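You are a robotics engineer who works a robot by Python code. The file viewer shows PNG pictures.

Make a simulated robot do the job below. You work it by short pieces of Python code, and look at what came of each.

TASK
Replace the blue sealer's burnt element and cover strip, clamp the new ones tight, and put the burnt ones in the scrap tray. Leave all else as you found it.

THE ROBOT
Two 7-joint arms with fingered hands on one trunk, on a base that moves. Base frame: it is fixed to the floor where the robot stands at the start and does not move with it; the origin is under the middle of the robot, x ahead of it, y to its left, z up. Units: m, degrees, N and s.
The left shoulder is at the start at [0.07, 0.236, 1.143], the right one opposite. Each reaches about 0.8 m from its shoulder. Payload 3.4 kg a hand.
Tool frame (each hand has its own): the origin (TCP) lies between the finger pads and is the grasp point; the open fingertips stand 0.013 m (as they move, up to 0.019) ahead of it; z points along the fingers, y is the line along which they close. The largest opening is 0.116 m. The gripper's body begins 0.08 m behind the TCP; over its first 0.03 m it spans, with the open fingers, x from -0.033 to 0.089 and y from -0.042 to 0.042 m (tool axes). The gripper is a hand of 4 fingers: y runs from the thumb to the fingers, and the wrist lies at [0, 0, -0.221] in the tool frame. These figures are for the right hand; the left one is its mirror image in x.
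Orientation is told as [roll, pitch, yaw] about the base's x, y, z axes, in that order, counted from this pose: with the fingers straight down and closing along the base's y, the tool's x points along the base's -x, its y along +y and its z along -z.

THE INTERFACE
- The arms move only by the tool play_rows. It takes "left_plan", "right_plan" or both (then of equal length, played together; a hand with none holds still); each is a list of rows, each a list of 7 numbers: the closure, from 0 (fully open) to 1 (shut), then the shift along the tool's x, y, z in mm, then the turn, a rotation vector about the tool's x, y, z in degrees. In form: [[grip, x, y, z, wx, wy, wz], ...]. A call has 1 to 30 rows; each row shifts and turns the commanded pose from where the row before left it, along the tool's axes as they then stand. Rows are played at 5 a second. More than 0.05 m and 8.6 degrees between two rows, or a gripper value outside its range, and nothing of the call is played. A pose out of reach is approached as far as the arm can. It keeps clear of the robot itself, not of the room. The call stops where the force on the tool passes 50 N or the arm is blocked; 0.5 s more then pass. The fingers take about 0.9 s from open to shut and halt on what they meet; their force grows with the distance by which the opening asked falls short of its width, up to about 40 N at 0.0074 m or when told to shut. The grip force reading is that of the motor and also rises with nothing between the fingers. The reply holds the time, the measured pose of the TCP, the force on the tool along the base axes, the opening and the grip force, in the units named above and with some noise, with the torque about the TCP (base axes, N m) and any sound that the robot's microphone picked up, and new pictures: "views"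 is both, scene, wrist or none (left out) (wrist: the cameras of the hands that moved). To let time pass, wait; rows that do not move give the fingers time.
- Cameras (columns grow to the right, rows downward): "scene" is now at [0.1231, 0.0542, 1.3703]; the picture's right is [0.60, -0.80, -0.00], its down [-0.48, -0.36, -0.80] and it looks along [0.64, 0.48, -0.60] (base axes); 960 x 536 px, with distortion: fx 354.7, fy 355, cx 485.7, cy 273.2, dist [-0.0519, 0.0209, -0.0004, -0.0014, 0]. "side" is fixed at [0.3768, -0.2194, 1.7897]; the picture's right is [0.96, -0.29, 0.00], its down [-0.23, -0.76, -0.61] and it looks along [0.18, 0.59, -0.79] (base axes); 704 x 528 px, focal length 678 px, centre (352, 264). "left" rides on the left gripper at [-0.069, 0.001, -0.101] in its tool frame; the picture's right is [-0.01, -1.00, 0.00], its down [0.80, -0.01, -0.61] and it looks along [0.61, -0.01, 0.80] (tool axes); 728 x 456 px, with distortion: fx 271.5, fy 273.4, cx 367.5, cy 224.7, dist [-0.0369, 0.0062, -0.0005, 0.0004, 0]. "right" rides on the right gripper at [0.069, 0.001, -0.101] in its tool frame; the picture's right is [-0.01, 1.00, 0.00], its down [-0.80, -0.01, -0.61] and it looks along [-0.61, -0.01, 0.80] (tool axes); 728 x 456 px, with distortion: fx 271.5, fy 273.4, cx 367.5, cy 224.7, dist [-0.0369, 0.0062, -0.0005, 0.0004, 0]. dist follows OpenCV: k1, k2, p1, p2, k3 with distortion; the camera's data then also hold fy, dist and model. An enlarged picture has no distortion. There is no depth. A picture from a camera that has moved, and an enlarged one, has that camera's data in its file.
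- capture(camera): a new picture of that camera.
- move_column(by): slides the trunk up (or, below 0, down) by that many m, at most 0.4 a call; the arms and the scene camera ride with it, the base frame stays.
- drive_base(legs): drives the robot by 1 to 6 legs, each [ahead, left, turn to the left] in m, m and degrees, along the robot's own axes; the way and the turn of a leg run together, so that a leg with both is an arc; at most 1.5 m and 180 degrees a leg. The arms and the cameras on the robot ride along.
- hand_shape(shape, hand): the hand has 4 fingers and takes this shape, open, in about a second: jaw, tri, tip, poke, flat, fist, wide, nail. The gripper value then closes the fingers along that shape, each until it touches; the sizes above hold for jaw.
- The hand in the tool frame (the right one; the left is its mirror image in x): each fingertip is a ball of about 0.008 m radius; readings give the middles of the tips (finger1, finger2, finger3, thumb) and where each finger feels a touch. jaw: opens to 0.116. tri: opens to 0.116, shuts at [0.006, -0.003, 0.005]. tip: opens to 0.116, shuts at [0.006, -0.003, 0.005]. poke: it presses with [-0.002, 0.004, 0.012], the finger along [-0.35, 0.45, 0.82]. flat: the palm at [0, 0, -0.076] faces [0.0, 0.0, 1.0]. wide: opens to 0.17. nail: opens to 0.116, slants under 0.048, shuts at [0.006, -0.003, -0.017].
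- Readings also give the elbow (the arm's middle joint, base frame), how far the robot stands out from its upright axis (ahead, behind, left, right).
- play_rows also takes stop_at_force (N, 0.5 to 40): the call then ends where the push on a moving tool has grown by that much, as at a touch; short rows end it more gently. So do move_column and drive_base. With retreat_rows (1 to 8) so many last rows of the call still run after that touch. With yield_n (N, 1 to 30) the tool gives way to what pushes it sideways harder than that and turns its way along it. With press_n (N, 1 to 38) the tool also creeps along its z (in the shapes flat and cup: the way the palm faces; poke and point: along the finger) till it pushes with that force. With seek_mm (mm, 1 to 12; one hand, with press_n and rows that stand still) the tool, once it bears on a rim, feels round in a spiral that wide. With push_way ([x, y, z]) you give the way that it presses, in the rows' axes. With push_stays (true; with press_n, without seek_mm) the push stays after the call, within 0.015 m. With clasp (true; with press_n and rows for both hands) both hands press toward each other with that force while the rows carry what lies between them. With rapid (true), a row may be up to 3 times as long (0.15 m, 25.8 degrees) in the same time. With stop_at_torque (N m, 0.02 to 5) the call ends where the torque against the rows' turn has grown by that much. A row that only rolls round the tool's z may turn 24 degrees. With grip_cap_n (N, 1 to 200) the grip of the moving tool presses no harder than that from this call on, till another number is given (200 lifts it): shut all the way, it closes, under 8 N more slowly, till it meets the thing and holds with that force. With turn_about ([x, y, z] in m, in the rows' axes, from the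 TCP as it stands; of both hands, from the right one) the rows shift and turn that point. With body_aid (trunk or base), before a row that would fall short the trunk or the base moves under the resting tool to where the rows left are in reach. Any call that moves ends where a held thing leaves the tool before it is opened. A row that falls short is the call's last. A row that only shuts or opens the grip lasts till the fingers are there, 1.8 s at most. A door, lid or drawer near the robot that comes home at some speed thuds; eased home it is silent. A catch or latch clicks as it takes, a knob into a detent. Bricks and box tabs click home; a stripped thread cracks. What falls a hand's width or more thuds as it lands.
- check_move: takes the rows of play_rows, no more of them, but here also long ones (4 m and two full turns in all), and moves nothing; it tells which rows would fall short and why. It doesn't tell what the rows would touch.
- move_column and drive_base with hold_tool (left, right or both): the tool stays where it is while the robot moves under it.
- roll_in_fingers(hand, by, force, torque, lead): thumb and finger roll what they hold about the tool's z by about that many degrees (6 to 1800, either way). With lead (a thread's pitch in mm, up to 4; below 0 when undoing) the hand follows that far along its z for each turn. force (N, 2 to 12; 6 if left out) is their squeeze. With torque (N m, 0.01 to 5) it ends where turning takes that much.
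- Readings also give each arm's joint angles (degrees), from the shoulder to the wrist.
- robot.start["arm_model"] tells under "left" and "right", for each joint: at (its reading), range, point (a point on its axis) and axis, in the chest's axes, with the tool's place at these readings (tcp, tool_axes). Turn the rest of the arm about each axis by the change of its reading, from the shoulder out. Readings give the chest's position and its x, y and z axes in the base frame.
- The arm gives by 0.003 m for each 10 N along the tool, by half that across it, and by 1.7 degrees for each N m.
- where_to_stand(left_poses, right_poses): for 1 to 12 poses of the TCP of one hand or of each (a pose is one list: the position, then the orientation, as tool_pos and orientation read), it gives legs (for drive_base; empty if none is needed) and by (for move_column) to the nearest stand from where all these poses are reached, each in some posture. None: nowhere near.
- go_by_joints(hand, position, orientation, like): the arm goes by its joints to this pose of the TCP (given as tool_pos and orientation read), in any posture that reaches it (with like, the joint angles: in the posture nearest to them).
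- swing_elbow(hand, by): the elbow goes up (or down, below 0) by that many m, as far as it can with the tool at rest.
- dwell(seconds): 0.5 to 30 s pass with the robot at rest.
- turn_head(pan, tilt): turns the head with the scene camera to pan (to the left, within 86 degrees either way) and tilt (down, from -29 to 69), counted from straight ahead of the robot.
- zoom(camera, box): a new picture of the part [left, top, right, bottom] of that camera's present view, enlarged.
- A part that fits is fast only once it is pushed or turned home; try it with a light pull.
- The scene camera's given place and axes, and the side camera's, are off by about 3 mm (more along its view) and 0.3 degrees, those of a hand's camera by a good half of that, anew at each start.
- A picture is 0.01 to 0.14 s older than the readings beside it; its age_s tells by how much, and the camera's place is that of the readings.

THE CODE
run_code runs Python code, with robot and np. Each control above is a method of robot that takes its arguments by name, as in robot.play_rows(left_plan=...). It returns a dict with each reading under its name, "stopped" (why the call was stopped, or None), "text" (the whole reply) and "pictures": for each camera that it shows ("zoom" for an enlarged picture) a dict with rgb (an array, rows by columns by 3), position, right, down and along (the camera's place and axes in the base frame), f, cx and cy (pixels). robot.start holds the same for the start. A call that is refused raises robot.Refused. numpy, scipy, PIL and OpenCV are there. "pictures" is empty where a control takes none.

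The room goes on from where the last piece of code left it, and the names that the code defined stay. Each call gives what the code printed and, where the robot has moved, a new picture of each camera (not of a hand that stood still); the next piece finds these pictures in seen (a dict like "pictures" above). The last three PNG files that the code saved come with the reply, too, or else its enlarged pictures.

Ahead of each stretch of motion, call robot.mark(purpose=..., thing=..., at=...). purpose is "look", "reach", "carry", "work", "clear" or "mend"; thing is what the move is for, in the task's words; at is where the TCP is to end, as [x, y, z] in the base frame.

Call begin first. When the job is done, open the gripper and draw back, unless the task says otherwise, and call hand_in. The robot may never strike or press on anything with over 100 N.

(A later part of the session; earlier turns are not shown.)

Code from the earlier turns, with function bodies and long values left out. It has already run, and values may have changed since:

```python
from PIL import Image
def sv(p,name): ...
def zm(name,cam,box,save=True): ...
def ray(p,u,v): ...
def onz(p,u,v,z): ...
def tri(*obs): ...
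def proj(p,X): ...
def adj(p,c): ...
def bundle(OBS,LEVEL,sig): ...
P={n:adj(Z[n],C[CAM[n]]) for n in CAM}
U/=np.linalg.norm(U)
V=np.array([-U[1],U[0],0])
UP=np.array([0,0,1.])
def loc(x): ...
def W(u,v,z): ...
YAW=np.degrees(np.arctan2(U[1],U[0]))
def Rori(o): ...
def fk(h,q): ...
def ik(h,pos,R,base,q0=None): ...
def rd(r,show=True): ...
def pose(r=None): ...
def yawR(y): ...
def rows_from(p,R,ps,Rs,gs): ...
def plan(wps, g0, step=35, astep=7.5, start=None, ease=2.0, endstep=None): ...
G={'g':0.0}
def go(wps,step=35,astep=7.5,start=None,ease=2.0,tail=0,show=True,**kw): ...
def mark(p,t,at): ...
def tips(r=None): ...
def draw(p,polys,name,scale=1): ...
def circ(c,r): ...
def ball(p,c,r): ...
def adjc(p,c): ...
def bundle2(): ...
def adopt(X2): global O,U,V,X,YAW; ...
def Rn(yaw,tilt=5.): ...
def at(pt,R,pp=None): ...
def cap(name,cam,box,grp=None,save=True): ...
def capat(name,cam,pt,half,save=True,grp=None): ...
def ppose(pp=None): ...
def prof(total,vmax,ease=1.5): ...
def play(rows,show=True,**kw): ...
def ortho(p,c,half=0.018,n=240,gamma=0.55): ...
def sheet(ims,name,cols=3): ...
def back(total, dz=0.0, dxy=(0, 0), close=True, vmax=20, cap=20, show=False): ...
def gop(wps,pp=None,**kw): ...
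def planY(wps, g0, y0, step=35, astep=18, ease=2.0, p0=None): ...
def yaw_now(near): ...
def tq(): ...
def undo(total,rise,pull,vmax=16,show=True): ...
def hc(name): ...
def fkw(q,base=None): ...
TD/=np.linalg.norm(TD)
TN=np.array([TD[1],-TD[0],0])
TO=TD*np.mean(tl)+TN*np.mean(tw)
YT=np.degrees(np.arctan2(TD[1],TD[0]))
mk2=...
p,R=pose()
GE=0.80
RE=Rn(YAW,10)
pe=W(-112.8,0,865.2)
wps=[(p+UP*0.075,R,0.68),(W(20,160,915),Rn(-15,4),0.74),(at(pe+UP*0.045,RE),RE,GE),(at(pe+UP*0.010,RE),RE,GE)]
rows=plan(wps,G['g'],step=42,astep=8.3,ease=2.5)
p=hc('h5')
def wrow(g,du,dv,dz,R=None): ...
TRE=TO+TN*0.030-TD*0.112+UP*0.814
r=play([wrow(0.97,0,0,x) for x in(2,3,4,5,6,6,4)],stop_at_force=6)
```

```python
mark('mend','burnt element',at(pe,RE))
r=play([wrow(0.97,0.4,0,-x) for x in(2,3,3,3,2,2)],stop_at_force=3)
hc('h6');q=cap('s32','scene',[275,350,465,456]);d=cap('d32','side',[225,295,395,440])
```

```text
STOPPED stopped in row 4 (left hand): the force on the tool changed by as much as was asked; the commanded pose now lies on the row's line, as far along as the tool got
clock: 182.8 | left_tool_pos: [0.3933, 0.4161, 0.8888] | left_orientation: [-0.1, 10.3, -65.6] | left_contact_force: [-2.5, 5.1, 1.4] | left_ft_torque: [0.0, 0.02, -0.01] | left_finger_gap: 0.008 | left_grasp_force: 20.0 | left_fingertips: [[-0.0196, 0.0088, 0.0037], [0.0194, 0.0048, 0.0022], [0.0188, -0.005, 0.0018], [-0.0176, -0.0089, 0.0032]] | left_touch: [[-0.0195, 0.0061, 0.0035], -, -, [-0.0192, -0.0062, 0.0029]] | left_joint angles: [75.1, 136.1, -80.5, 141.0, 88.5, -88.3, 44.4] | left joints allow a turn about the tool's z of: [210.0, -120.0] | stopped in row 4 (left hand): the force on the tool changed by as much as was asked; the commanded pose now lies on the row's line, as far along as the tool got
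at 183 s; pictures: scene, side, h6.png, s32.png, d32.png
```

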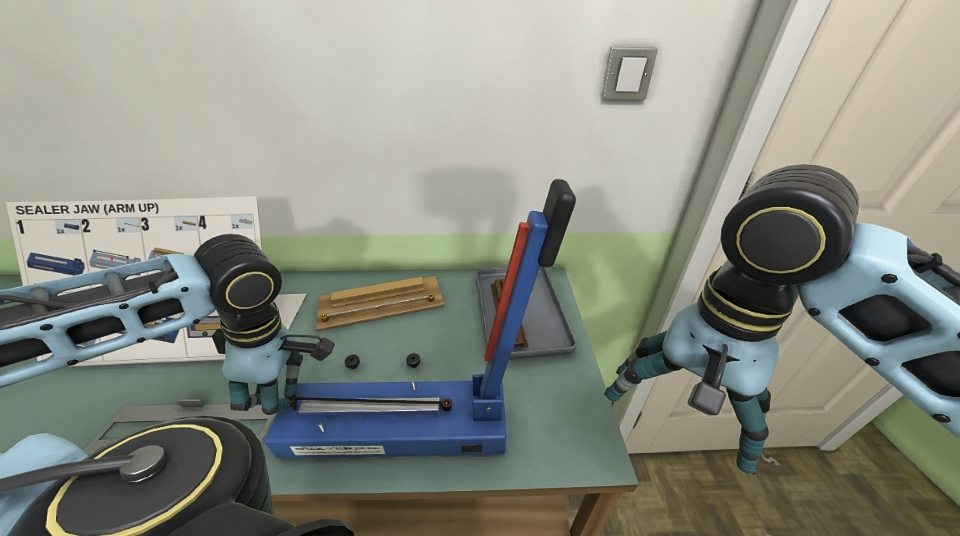

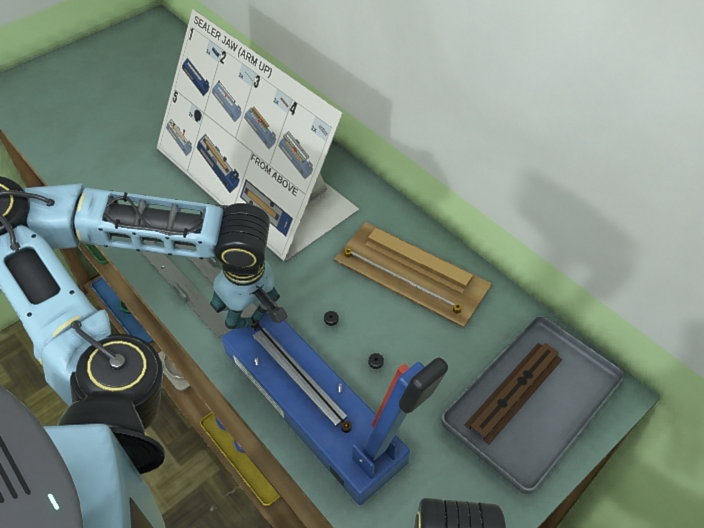

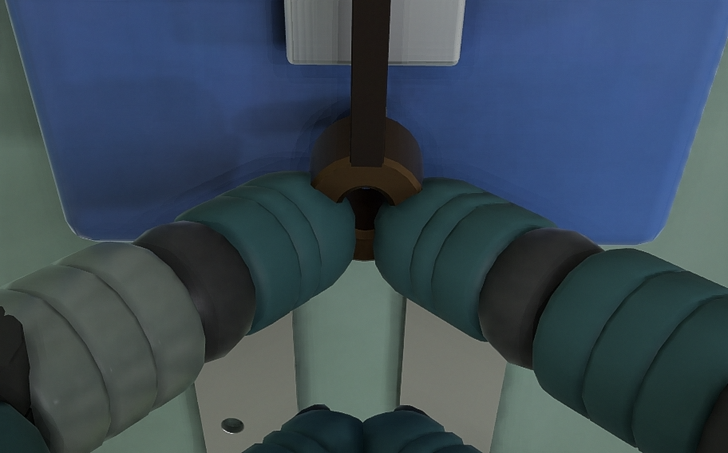

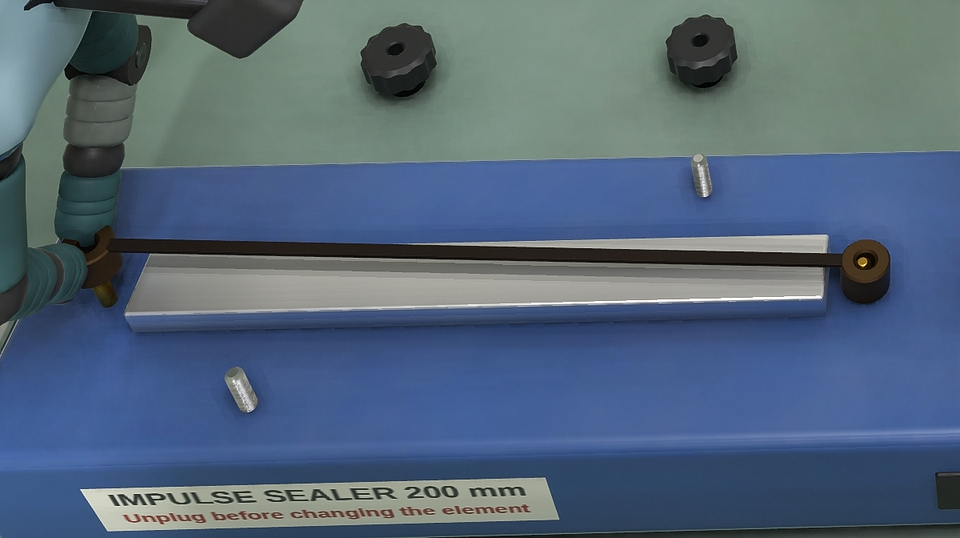

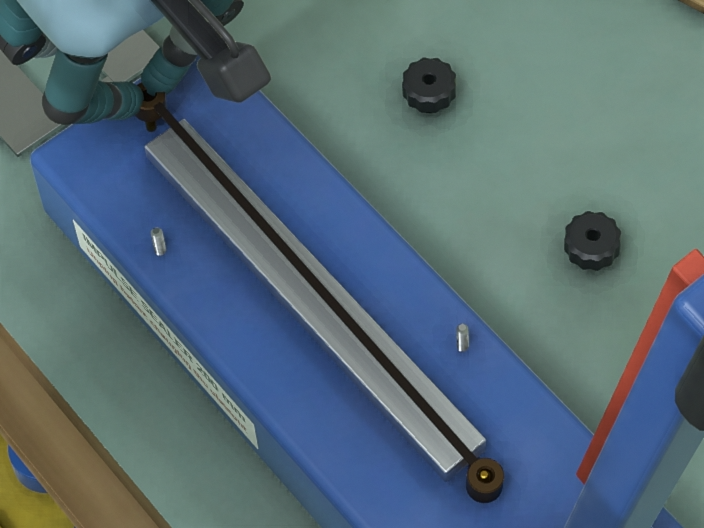

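```python
r=play([[0.78,0,0,0,0,0,0]],show=False)
hc('h6');q=cap('s32','scene',[275,350,465,456]);d=cap('d32','side',[225,295,395,440])
rd(r);print(r['chest position'])
p,R=pose()
for zz in(880,862):
    rows=plan([(p+UP*0.03,R,0.7),(W(0,0,915),yawR(YAW),0.7),(W(0,0,zz),yawR(YAW),0.7)],0.78,step=30);print(robot.check_move(left_plan=rows)['text'])
```

```text
clock: 184.4 | left_tool_pos: [0.3942, 0.4145, 0.8893] | left_orientation: [0.1, 10.2, -65.6] | left_contact_force: [-0.1, -0.9, -0.6] | left_mean force: [-0.73, 1.81, 0.09] | left_ft_torque: [-0.01, 0.0, -0.01] | left_finger_gap: 0.0259 | left_grasp_force: 0.1 | left_fingertips: [[-0.0191, 0.0202, 0.0049], [0.0184, 0.0207, 0.0043], [0.0191, -0.0188, 0.0038], [-0.0184, -0.0211, 0.0036]] | left_joint angles: [75.2, 136.3, -80.5, 140.9, 88.6, -88.2, 44.1] | left joints allow a turn about the tool's z of: [210.0, -120.0]
[0.1078, -0.0057, 1.1026]
every row is in reach
left fingertips at the last pose, as now bent (base frame): [[0.474, 0.282, 0.876], [0.459, 0.317, 0.876], [0.423, 0.301, 0.876], [0.436, 0.266, 0.876]]
every row is in reach
left fingertips at the last pose, as now bent (base frame): [[0.474, 0.282, 0.858], [0.459, 0.317, 0.858], [0.423, 0.301, 0.858], [0.436, 0.266, 0.858]]
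at 184 s; pictures: scene, left, side, h6.png, s32.png, d32.png
```

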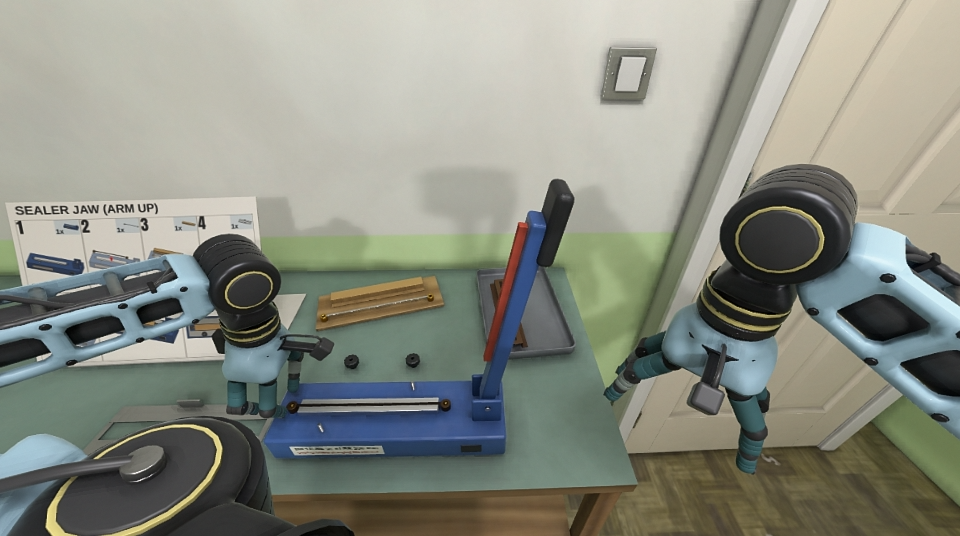

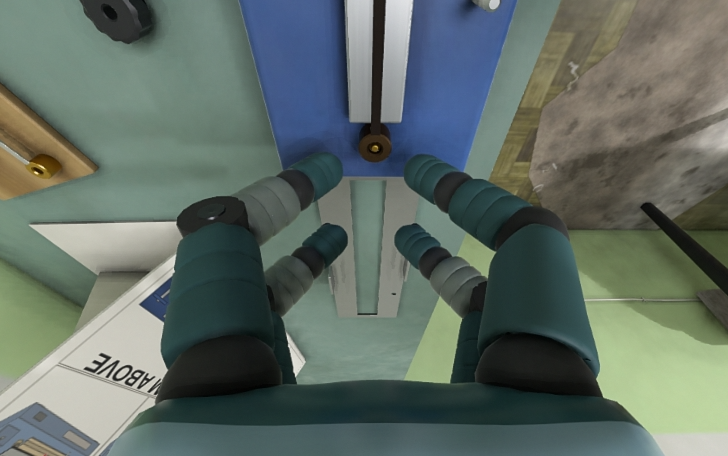

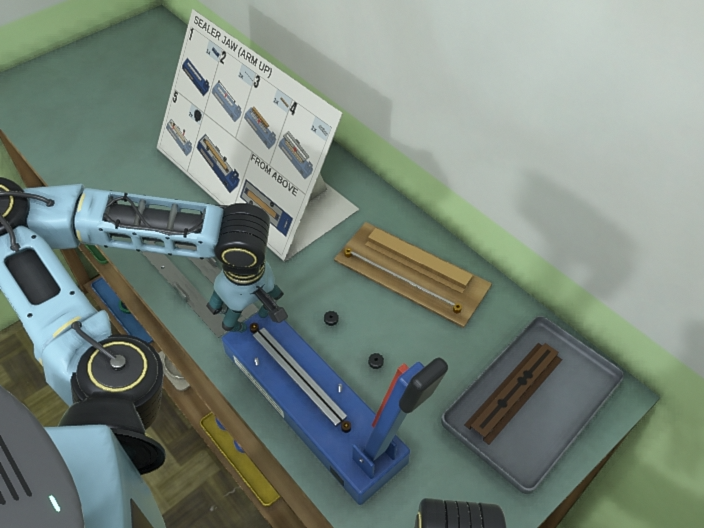

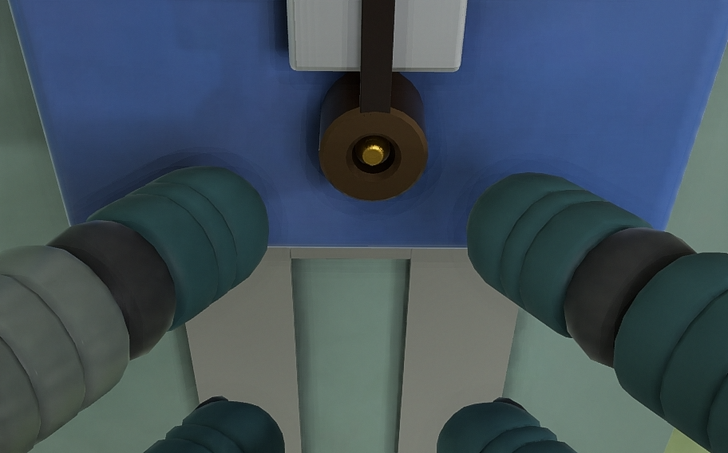

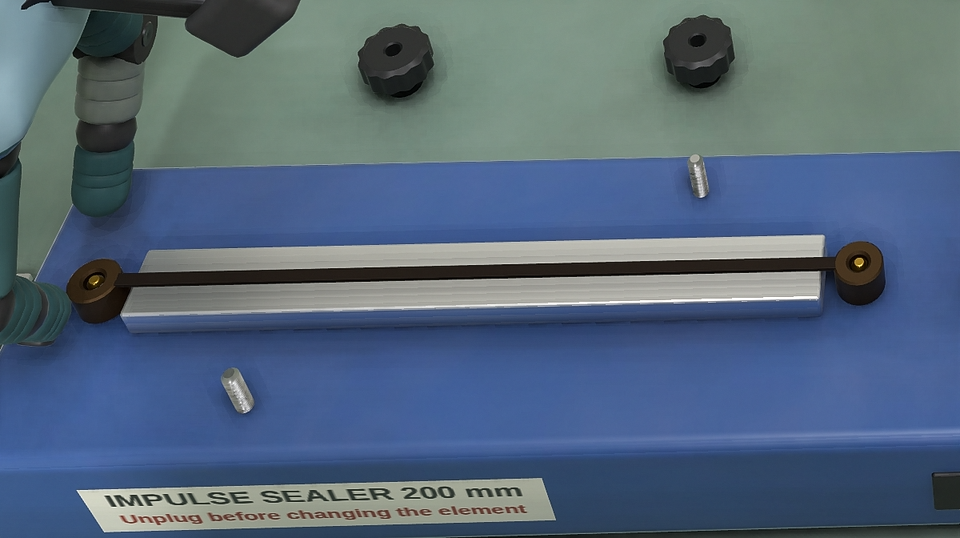

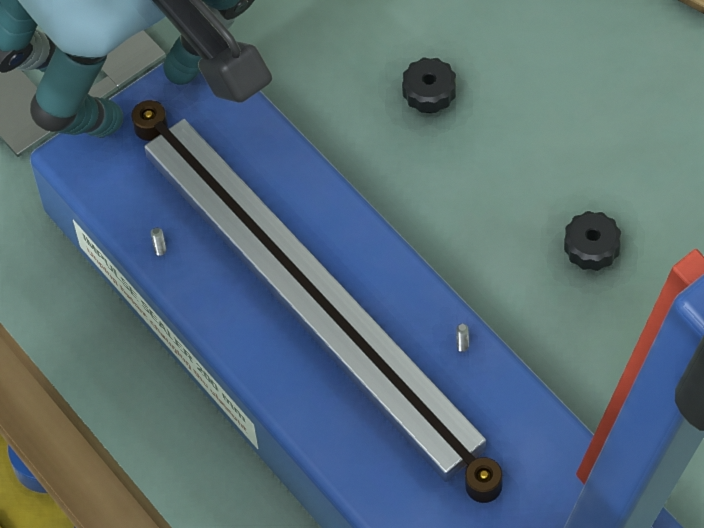

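```python
q=P['s32'];d=P['d32']
for a,b in(((149,250),(184,120)),((122,316),(146,146)),((824,236),(486,441)),((822,299),(446,472)),((94,280),(148.5,115.5)),((859,261),(484,474)),((231,375),(156,233)),((696,159),(463,328))): x,e=tri((q,*a),(d,*b));print(loc(x),e)
p,R=pose()
mark('reach','burnt element',W(0,0,862))
r=go([(p+UP*0.02,R,0.6),(W(0,0,912),yawR(YAW),0.0)],step=32,ease=2)
r=rd(robot.hand_shape(shape='nail',hand='left'));G['g']=0
r=play([[0.86,0,0,0,0,0,0]])
p=cap('l33','left',[162,60,582,323]);q=cap('s33','scene',[305,330,455,414]);d=cap('d33','side',[235,285,395,405])
```

```text
[-101.2   10.3  866.2] [np.float64(0.2), np.float64(0.2)]
[-102.6   -9.5  863.3] [np.float64(0.2), np.float64(0.2)]
[101.9  11.  864.1] [np.float64(0.0), np.float64(0.0)]
[102.6 -10.7 865.6] [np.float64(0.7), np.float64(0.7)]
[-112.5   -0.6  868. ] [np.float64(0.3), np.float64(0.3)]
[113.4   0.  867.4] [np.float64(0.1), np.float64(0.1)]
[-59.3 -34.6 872.7] [np.float64(0.1), np.float64(0.1)]
[ 60.5  34.4 872. ] [np.float64(0.2), np.float64(0.2)]
clock: 186.4 | left_tool_pos: [0.4491, 0.2908, 0.9127] | left_orientation: [0.0, 0.0, -65.6] | left_contact_force: [-1.2, -1.0, -0.1] | left_ft_torque: [0.03, 0.0, -0.01] | left_finger_gap: 0.1152 | left_grasp_force: 0.0 | left_fingertips: [[-0.0189, 0.0661, 0.0054], [0.0185, 0.0663, 0.0052], [0.0194, -0.0655, 0.0046], [-0.0187, -0.0657, 0.0032]] | left_joint angles: [76.5, 115.9, -70.1, 144.0, 99.6, -89.7, 67.5] | left joints allow a turn about the tool's z of: [240.0, -100.0]
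clock: 187.3 | left_tool_pos: [0.4493, 0.2911, 0.9127] | left_orientation: [-0.1, -0.1, -65.6] | left_contact_force: [0.3, -0.9, 0.5] | left_ft_torque: [0.01, 0.0, -0.03] | left_finger_gap: 0.1151 | left_grasp_force: 0.0 | left_fingertips: [[-0.0189, 0.0661, 0.0054], [0.0195, 0.0651, 0.0037], [0.0194, -0.0655, 0.0046], [-0.0187, -0.0657, 0.0032]] | left_joint angles: [76.5, 115.9, -70.1, 143.9, 99.6, -89.7, 67.3]
clock: 189.4 | left_tool_pos: [0.4493, 0.2911, 0.9127] | left_orientation: [-0.1, -0.1, -65.6] | left_contact_force: [0.1, -0.8, -1.3] | left_mean force: [-0.1, 0.01, -0.28] | left_ft_torque: [0.01, 0.02, -0.02] | left_finger_gap: 0.0158 | left_grasp_force: 0.0 | left_fingertips: [[-0.0192, 0.0164, -0.0178], [0.0193, 0.015, -0.018], [0.019, -0.0152, -0.0177], [-0.0187, -0.0147, -0.0183]] | left_joint angles: [76.5, 115.9, -70.1, 143.9, 99.6, -89.7, 67.3] | left joints allow a turn about the tool's z of: [240.0, -100.0]
at 189 s; pictures: scene, left, side, l33.png, s33.png, d33.png
```

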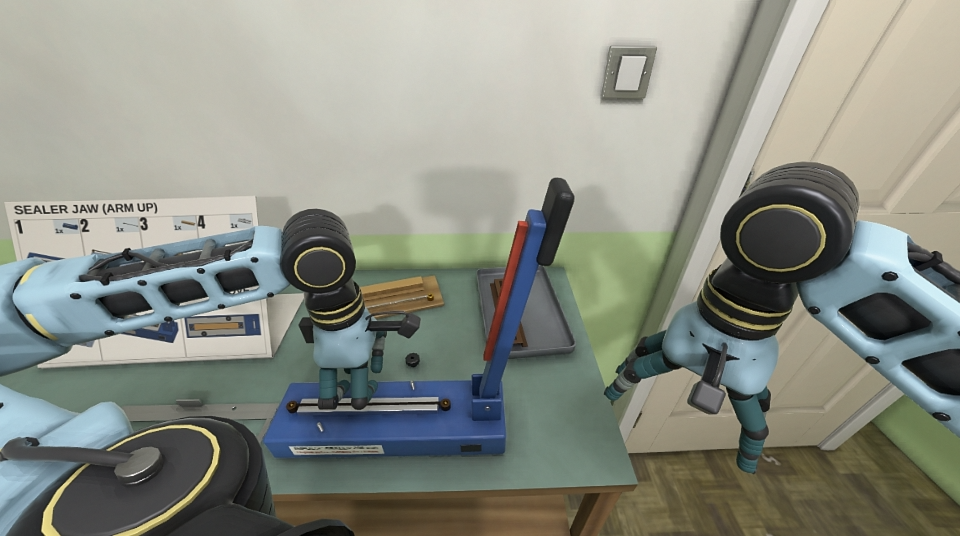

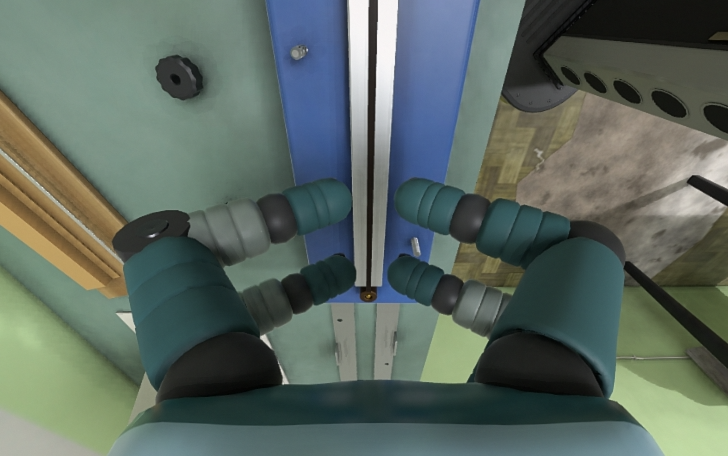

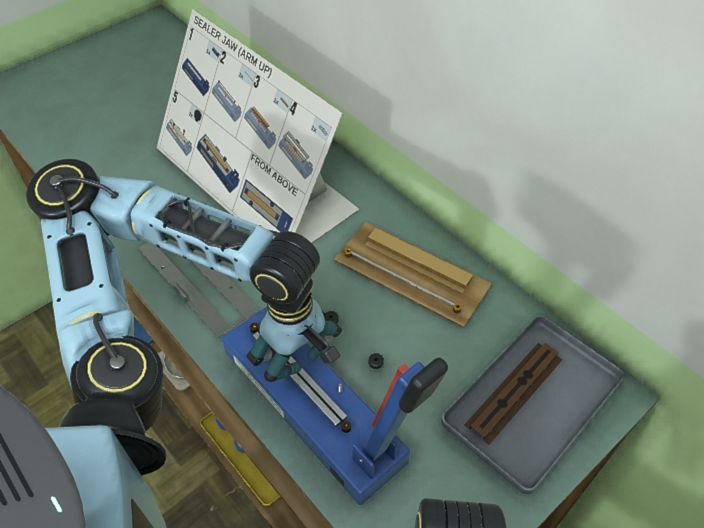

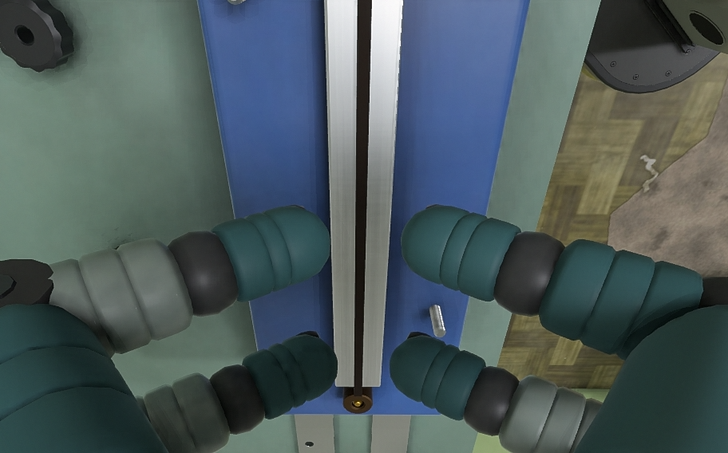

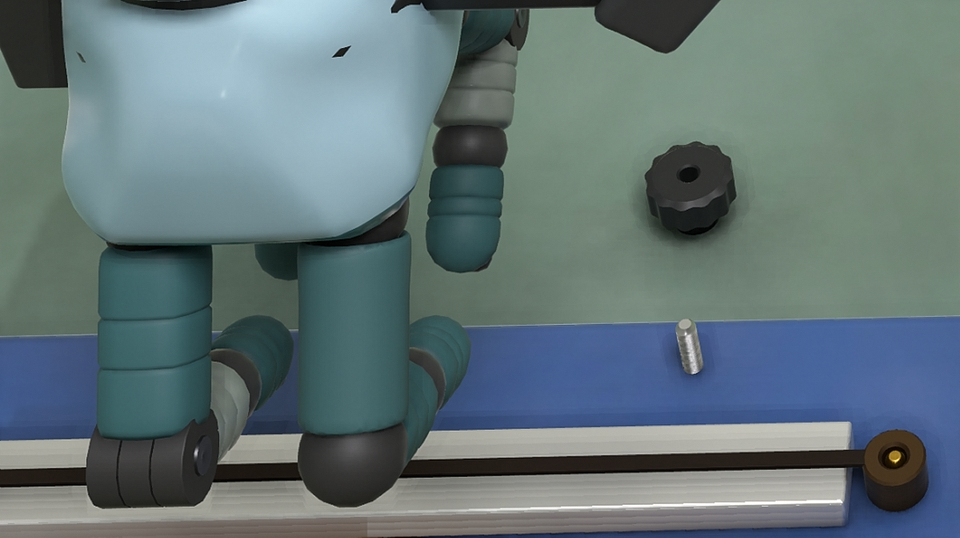

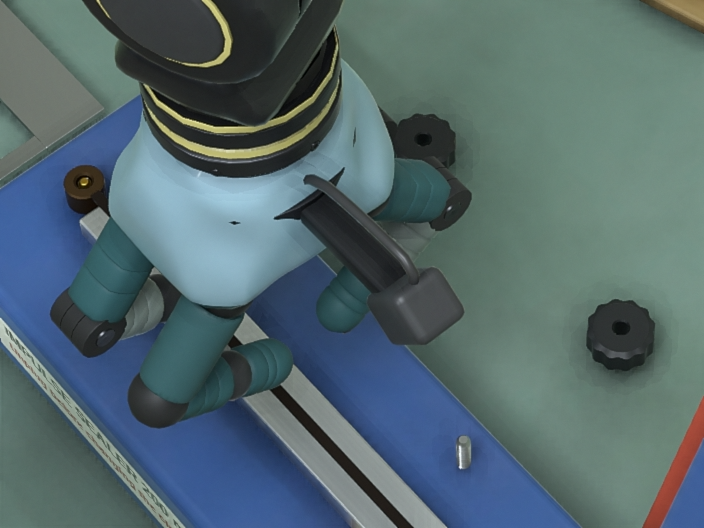

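```python
def onx(p,u,v,x,r=None):
    t,R=pose(r);o,d=ray(p,u,v);o=R.T@(o-t);d=R.T@d;return np.round((o+d*(x-o[0])/d[0])*1000,1)
p=P['l33']
print('nail: DIP',onx(p,203,262,-.019),'tip',onx(p,293,245,-.019),'DIP',onx(p,529,263,-.019),'tip',onx(p,440,245,-.019))
p=cap('l34','left',[310,215,430,290]);q=cap('s34','scene',[345,345,395,400],save=False)
Image.fromarray((255*(p['rgb']/255.)**0.6).astype('u1')).save('a.png')
p=cap('l35','left',[310,160,430,235],save=False);Image.fromarray((255*(p['rgb']/255.)**0.6).astype('u1')).save('b.png')
print(loc(pose()[0]))
```

```text
nail: DIP [-19.   31.9 -24.9] tip [-19.   14.9 -18.4] DIP [-19.  -32.7 -24.1] tip [-19.  -15.9 -17.8]
[  3.    0.8 912.7]
at 189 s; pictures: l34.png, a.png, b.png
```

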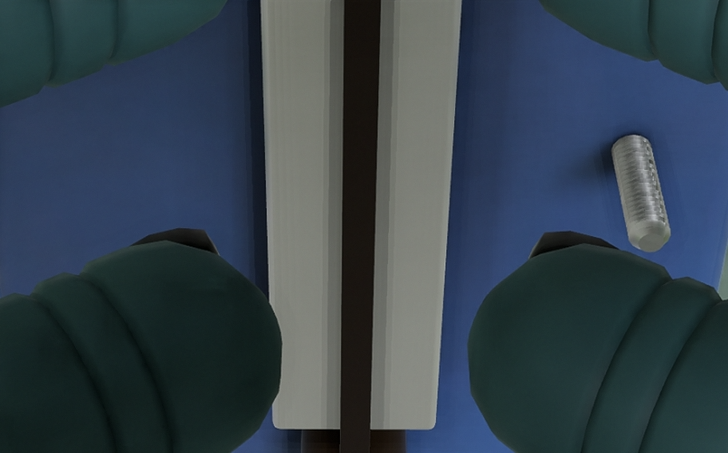

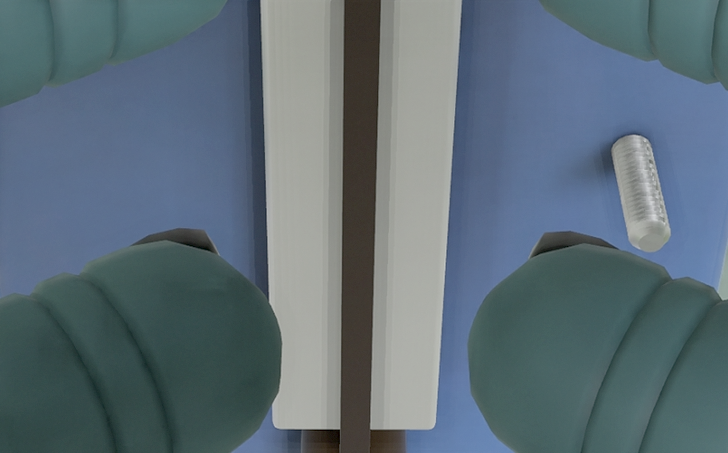

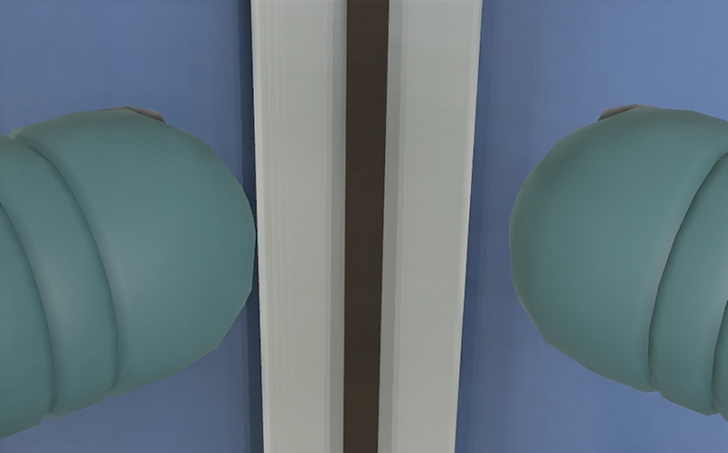

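```python
p=P['l34'];print('nail corners',onx(p,205,231,.0143),onx(p,543,233,.0143))
def cam_err(name,u,v,z,model): return loc(onz(P[name],u,v,z))-loc(model)
print('ribbon seen at',loc(onz(P['l35'],366,100,0.8675)),loc(onz(P['l34'],358,300,0.8675)))
r=go([(W(0,-0.2,880),yawR(YAW),0.93),(W(0,-0.2,862),yawR(YAW),0.94)],step=16,ease=1.5)
print(loc(pose()[0]));cap('l36','left',[282,160,462,290]);
```

```text
nail corners [14.3 12.2 -9.3] [ 14.3 -13.1  -9.2]
ribbon seen at [ -1.    0.9 867.5] [-74.2   0.8 867.5]
clock: 190.6 | left_tool_pos: [0.4483, 0.2935, 0.8883] | left_orientation: [-0.1, 0.0, -65.6] | left_contact_force: [0.1, 0.4, -0.1] | left_ft_torque: [-0.03, 0.02, 0.01] | left_finger_gap: 0.0091 | left_grasp_force: 0.0 | left_fingertips: [[-0.0195, 0.0114, -0.0177], [0.0194, 0.0113, -0.018], [0.0181, -0.0115, -0.0178], [-0.0189, -0.0124, -0.0164]] | left_joint angles: [73.6, 116.3, -74.1, 144.1, 95.2, -84.9, 67.0] | left hand out of reach, approached as far as the arm can: row 3 (row 3: joint 4 at its end (1 is at the shoulder); short by 0.007 m and 0.0 degrees) | left joints allow a turn about the tool's z of: [240.0, -100.0]
[  0.4   0.9 888.3]
at 191 s; pictures: scene, left, side, l36.png
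```

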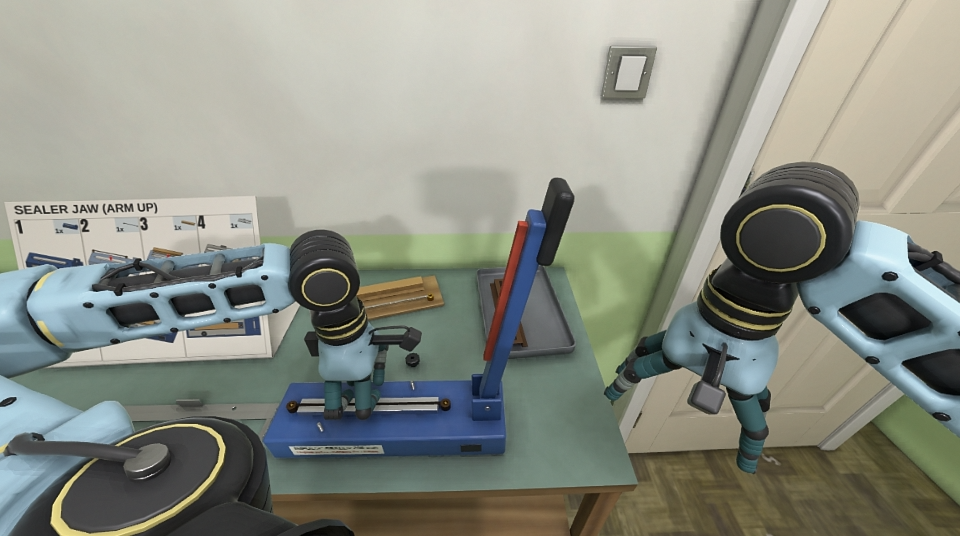

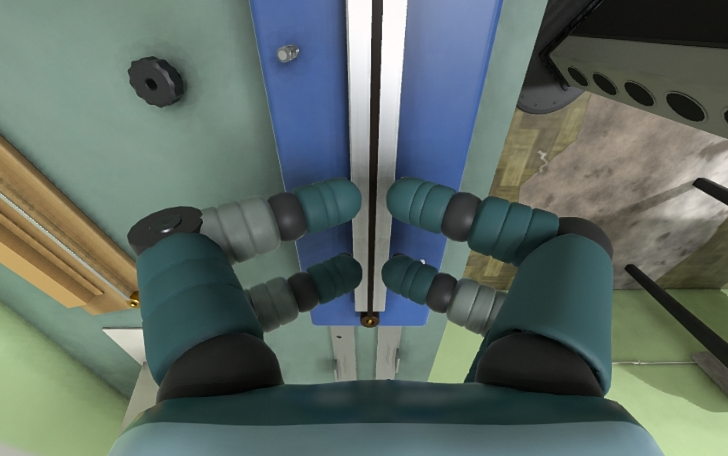

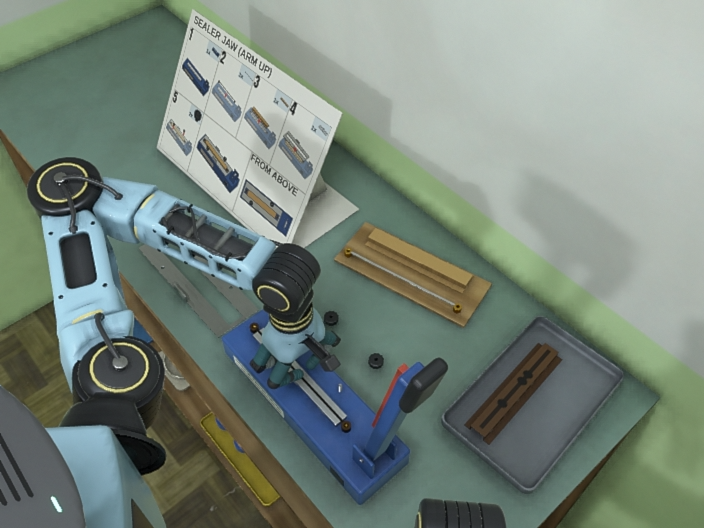

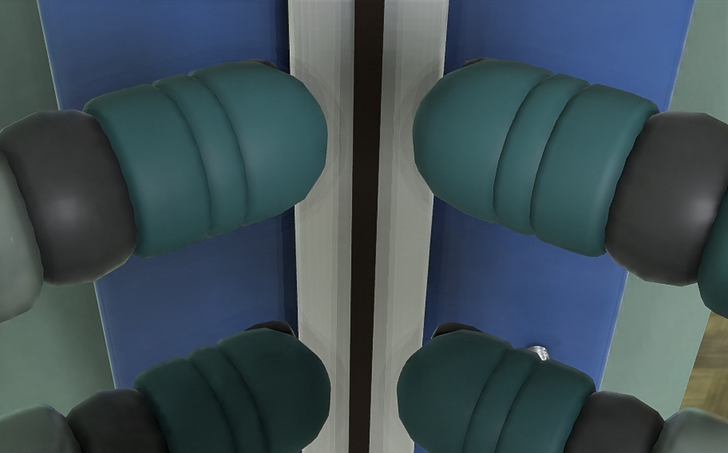

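```python
r=rd(robot.move_column(by=0.06,hold_tool='left'));print(r['chest position'],loc(pose()[0]))
r=go([(W(0,0.6,862),yawR(YAW),0.95)],step=12,ease=1.5)
print(loc(pose()[0]),r['chest position']);cap('l36','left',[282,160,462,290]);
```

```text
clock: 192.4 | left_tool_pos: [0.4483, 0.2938, 0.8885] | left_orientation: [-0.1, -0.1, -65.6] | left_contact_force: [0.9, -0.7, 0.6] | left_ft_torque: [0.0, 0.02, -0.02] | left_finger_gap: 0.0092 | left_grasp_force: 0.1 | left_fingertips: [[-0.0184, 0.0129, -0.0177], [0.0194, 0.0113, -0.018], [0.0181, -0.0115, -0.0178], [-0.0189, -0.0124, -0.0164]] | left_joint angles: [70.8, 113.6, -86.5, 143.0, 83.1, -75.3, 68.9]
[0.108, -0.0064, 1.1606] [  0.1   1.  888.5]
clock: 193.7 | left_tool_pos: [0.4496, 0.2927, 0.8626] | left_orientation: [-0.1, -0.1, -65.6] | left_contact_force: [0.2, 0.5, 0.4] | left_ft_torque: [0.02, 0.0, -0.01] | left_finger_gap: 0.0059 | left_grasp_force: 0.1 | left_fingertips: [[-0.0184, 0.0103, -0.0174], [0.0185, 0.0107, -0.0178], [0.0197, -0.0108, -0.0167], [-0.0185, -0.0107, -0.0176]] | left_joint angles: [67.7, 111.3, -90.0, 141.5, 78.4, -70.8, 70.6] | left joints allow a turn about the tool's z of: [240.0, -100.0]
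[  1.6   1.7 862.6] [0.108, -0.0064, 1.1606]
at 194 s; pictures: scene, right, left, side, l36.png
```

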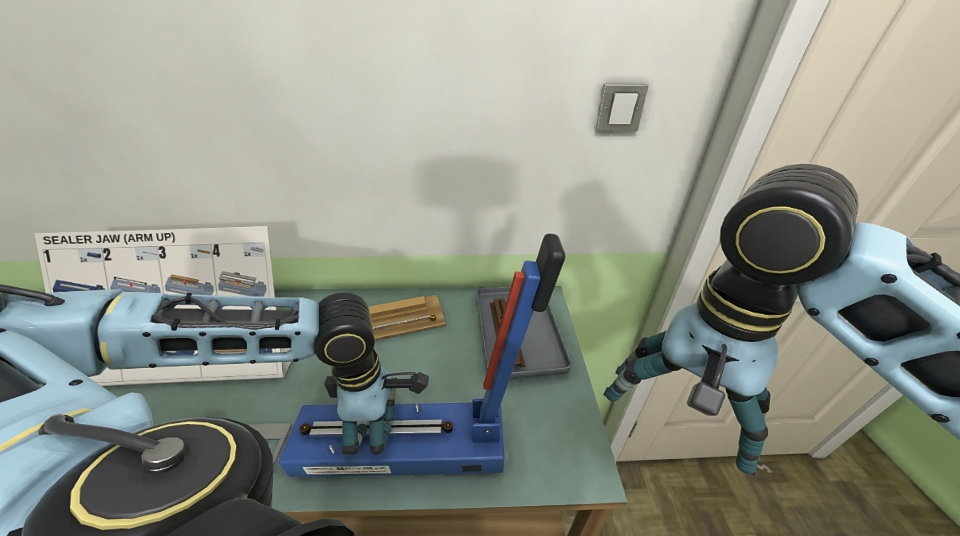

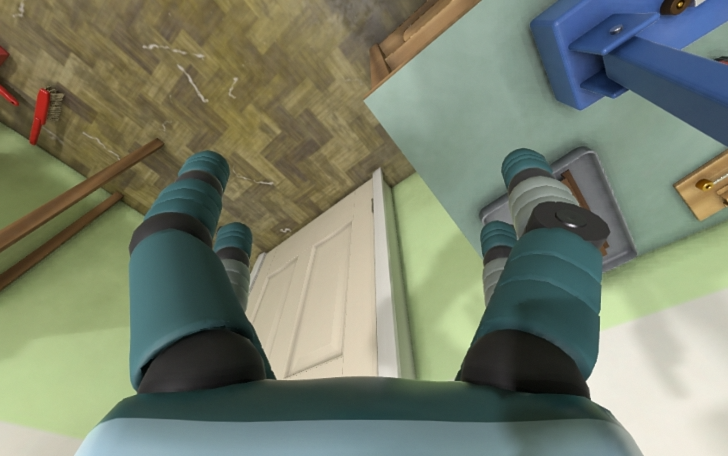

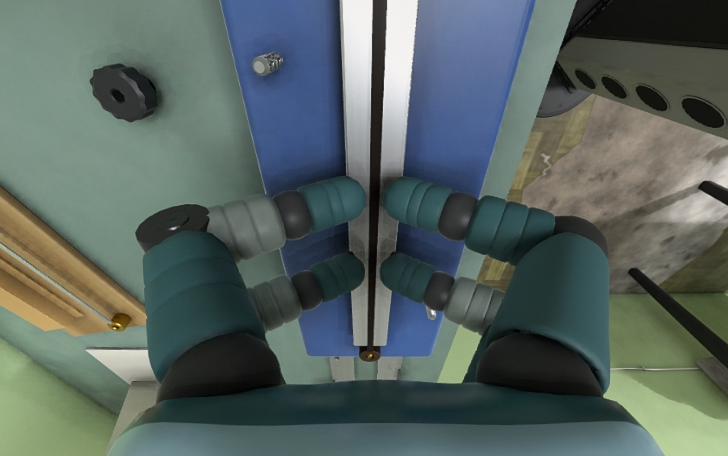

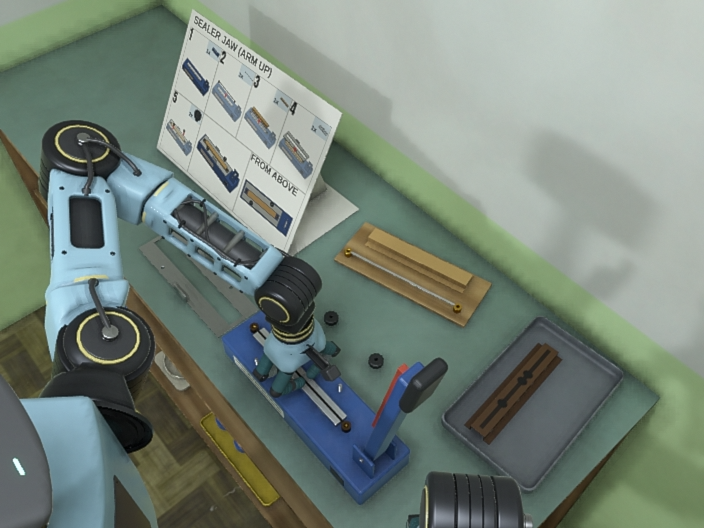

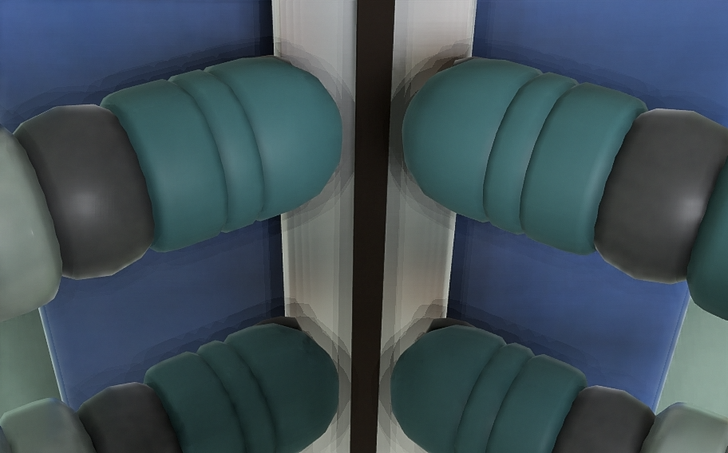

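```python
r=play([[0.95,-0.0,0,2,0,0,0],[0.95,0,0,2,0,0,0]]+[[0.95,0,0,0,0,0,0]]*3,press_n=3)
print(loc(pose()[0]));cap('l36','left',[282,160,462,290]);
r=play([[1,0,0,0,0,0,0]]*3,press_n=3,grip_cap_n=6)
print(loc(pose()[0]));cap('l37','left',[282,160,462,290]);
```

```text
clock: 195.1 | left_tool_pos: [0.4505, 0.2936, 0.8567] | left_orientation: [-0.1, -0.1, -65.6] | left_contact_force: [-0.4, 0.3, 2.1] | left_mean force: [0.35, -0.15, 3.95] | left_ft_torque: [0.0, 0.01, 0.0] | left_finger_gap: 0.0065 | left_grasp_force: 0.0 | left_fingertips: [[-0.0199, 0.0107, -0.0179], [0.0185, 0.0105, -0.0179], [0.0192, -0.011, -0.0181], [-0.0191, -0.0107, -0.0189]] | left_touch: [-, [0.0194, 0.0071, -0.0095], [0.0192, -0.008, -0.0085], [-0.0195, -0.0077, -0.009]] | left_joint angles: [67.2, 110.9, -90.5, 141.1, 77.6, -70.0, 70.7] | left joints allow a turn about the tool's z of: [240.0, -100.0]
[  1.2   2.9 856.7]
clock: 195.9 | left_tool_pos: [0.4505, 0.2937, 0.8564] | left_orientation: [-0.1, -0.1, -65.6] | left_contact_force: [-1.3, -0.6, 1.1] | left_mean force: [-0.44, -0.37, 2.25] | left_ft_torque: [0.01, -0.03, 0.0] | left_finger_gap: 0.0 | left_grasp_force: 5.7 | left_fingertips: [[-0.019, 0.0062, -0.0175], [0.0192, 0.0056, -0.0176], [0.0189, -0.0064, -0.0183], [-0.0192, -0.0062, -0.0182]] | left_joint angles: [67.2, 110.8, -90.5, 141.1, 77.6, -70.0, 70.7] | left joints allow a turn about the tool's z of: [240.0, -100.0]
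[  1.1   3.  856.4]
at 196 s; pictures: scene, left, side, l36.png, l37.png
```

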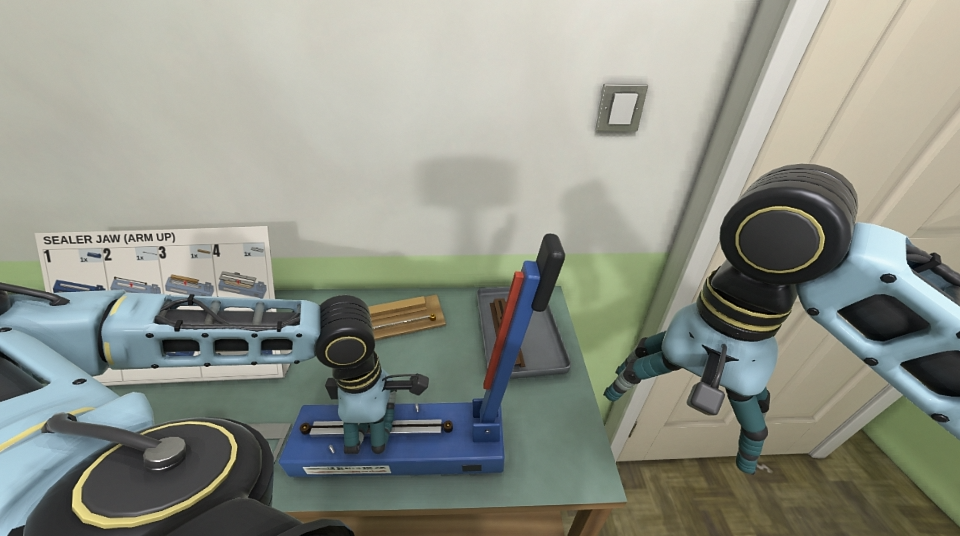

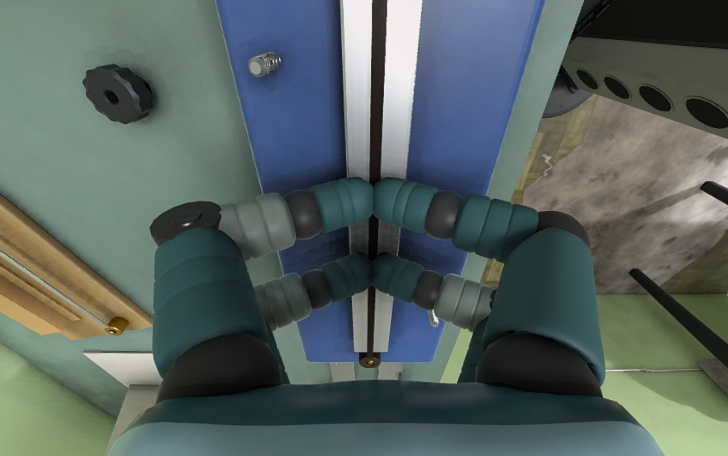

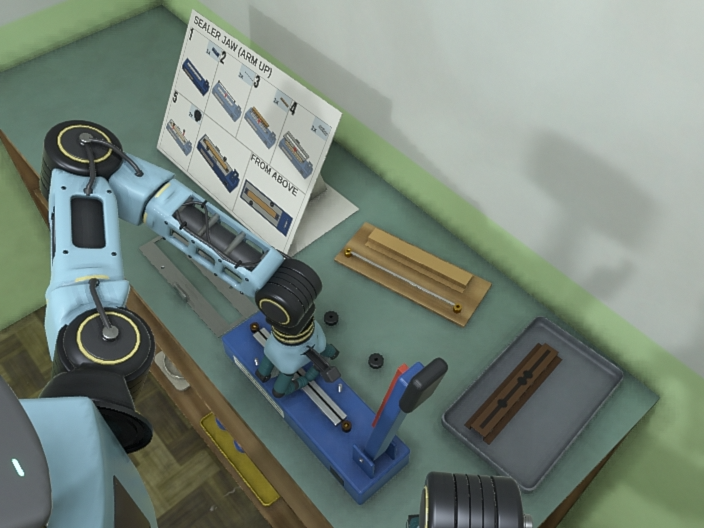

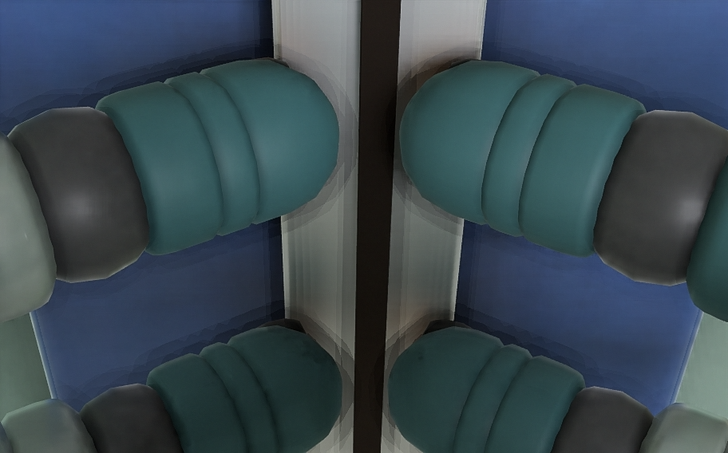

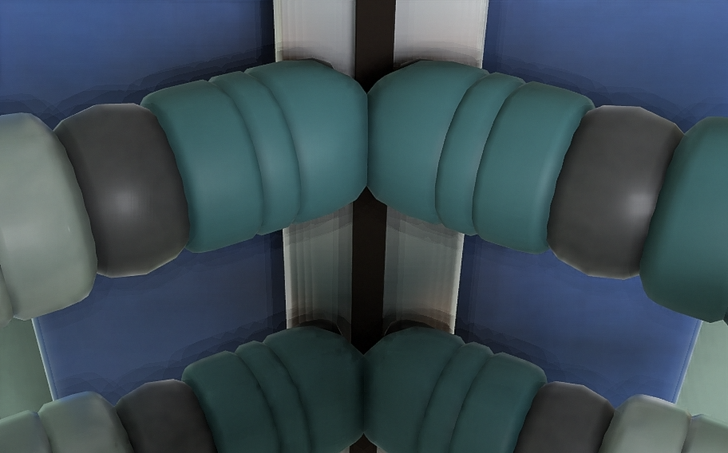

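```python
r=play([[1,0,0,0,0,0,0]]*5,press_n=3,grip_cap_n=200)
print(loc(pose()[0]));p=cap('l37','left',[322,160,422,290]);Image.fromarray((255*(p['rgb']/255.)**0.6).astype('u1')).save('l37.png')
```

```text
clock: 197.1 | left_tool_pos: [0.4503, 0.2936, 0.8562] | left_orientation: [-0.1, 0.0, -65.6] | left_contact_force: [-1.2, -0.5, 2.4] | left_mean force: [-1.07, -0.63, 1.94] | left_ft_torque: [0.07, 0.02, 0.0] | left_finger_gap: 0.0 | left_grasp_force: 40.1 | left_fingertips: [[-0.0189, 0.0046, -0.0184], [0.0185, 0.0053, -0.0186], [0.0189, -0.0064, -0.0183], [-0.0192, -0.0062, -0.0182]] | left_touch: [[-0.0178, 0.0014, -0.012], [0.0189, 0.0006, -0.0118], [0.018, -0.0021, -0.0121], [-0.0183, -0.0024, -0.0116]] | left_joint angles: [67.1, 110.8, -90.5, 141.0, 77.5, -70.0, 70.8] | left joints allow a turn about the tool's z of: [240.0, -100.0]
[  1.1   2.7 856.2]
at 197 s; pictures: scene, side, l37.png
```

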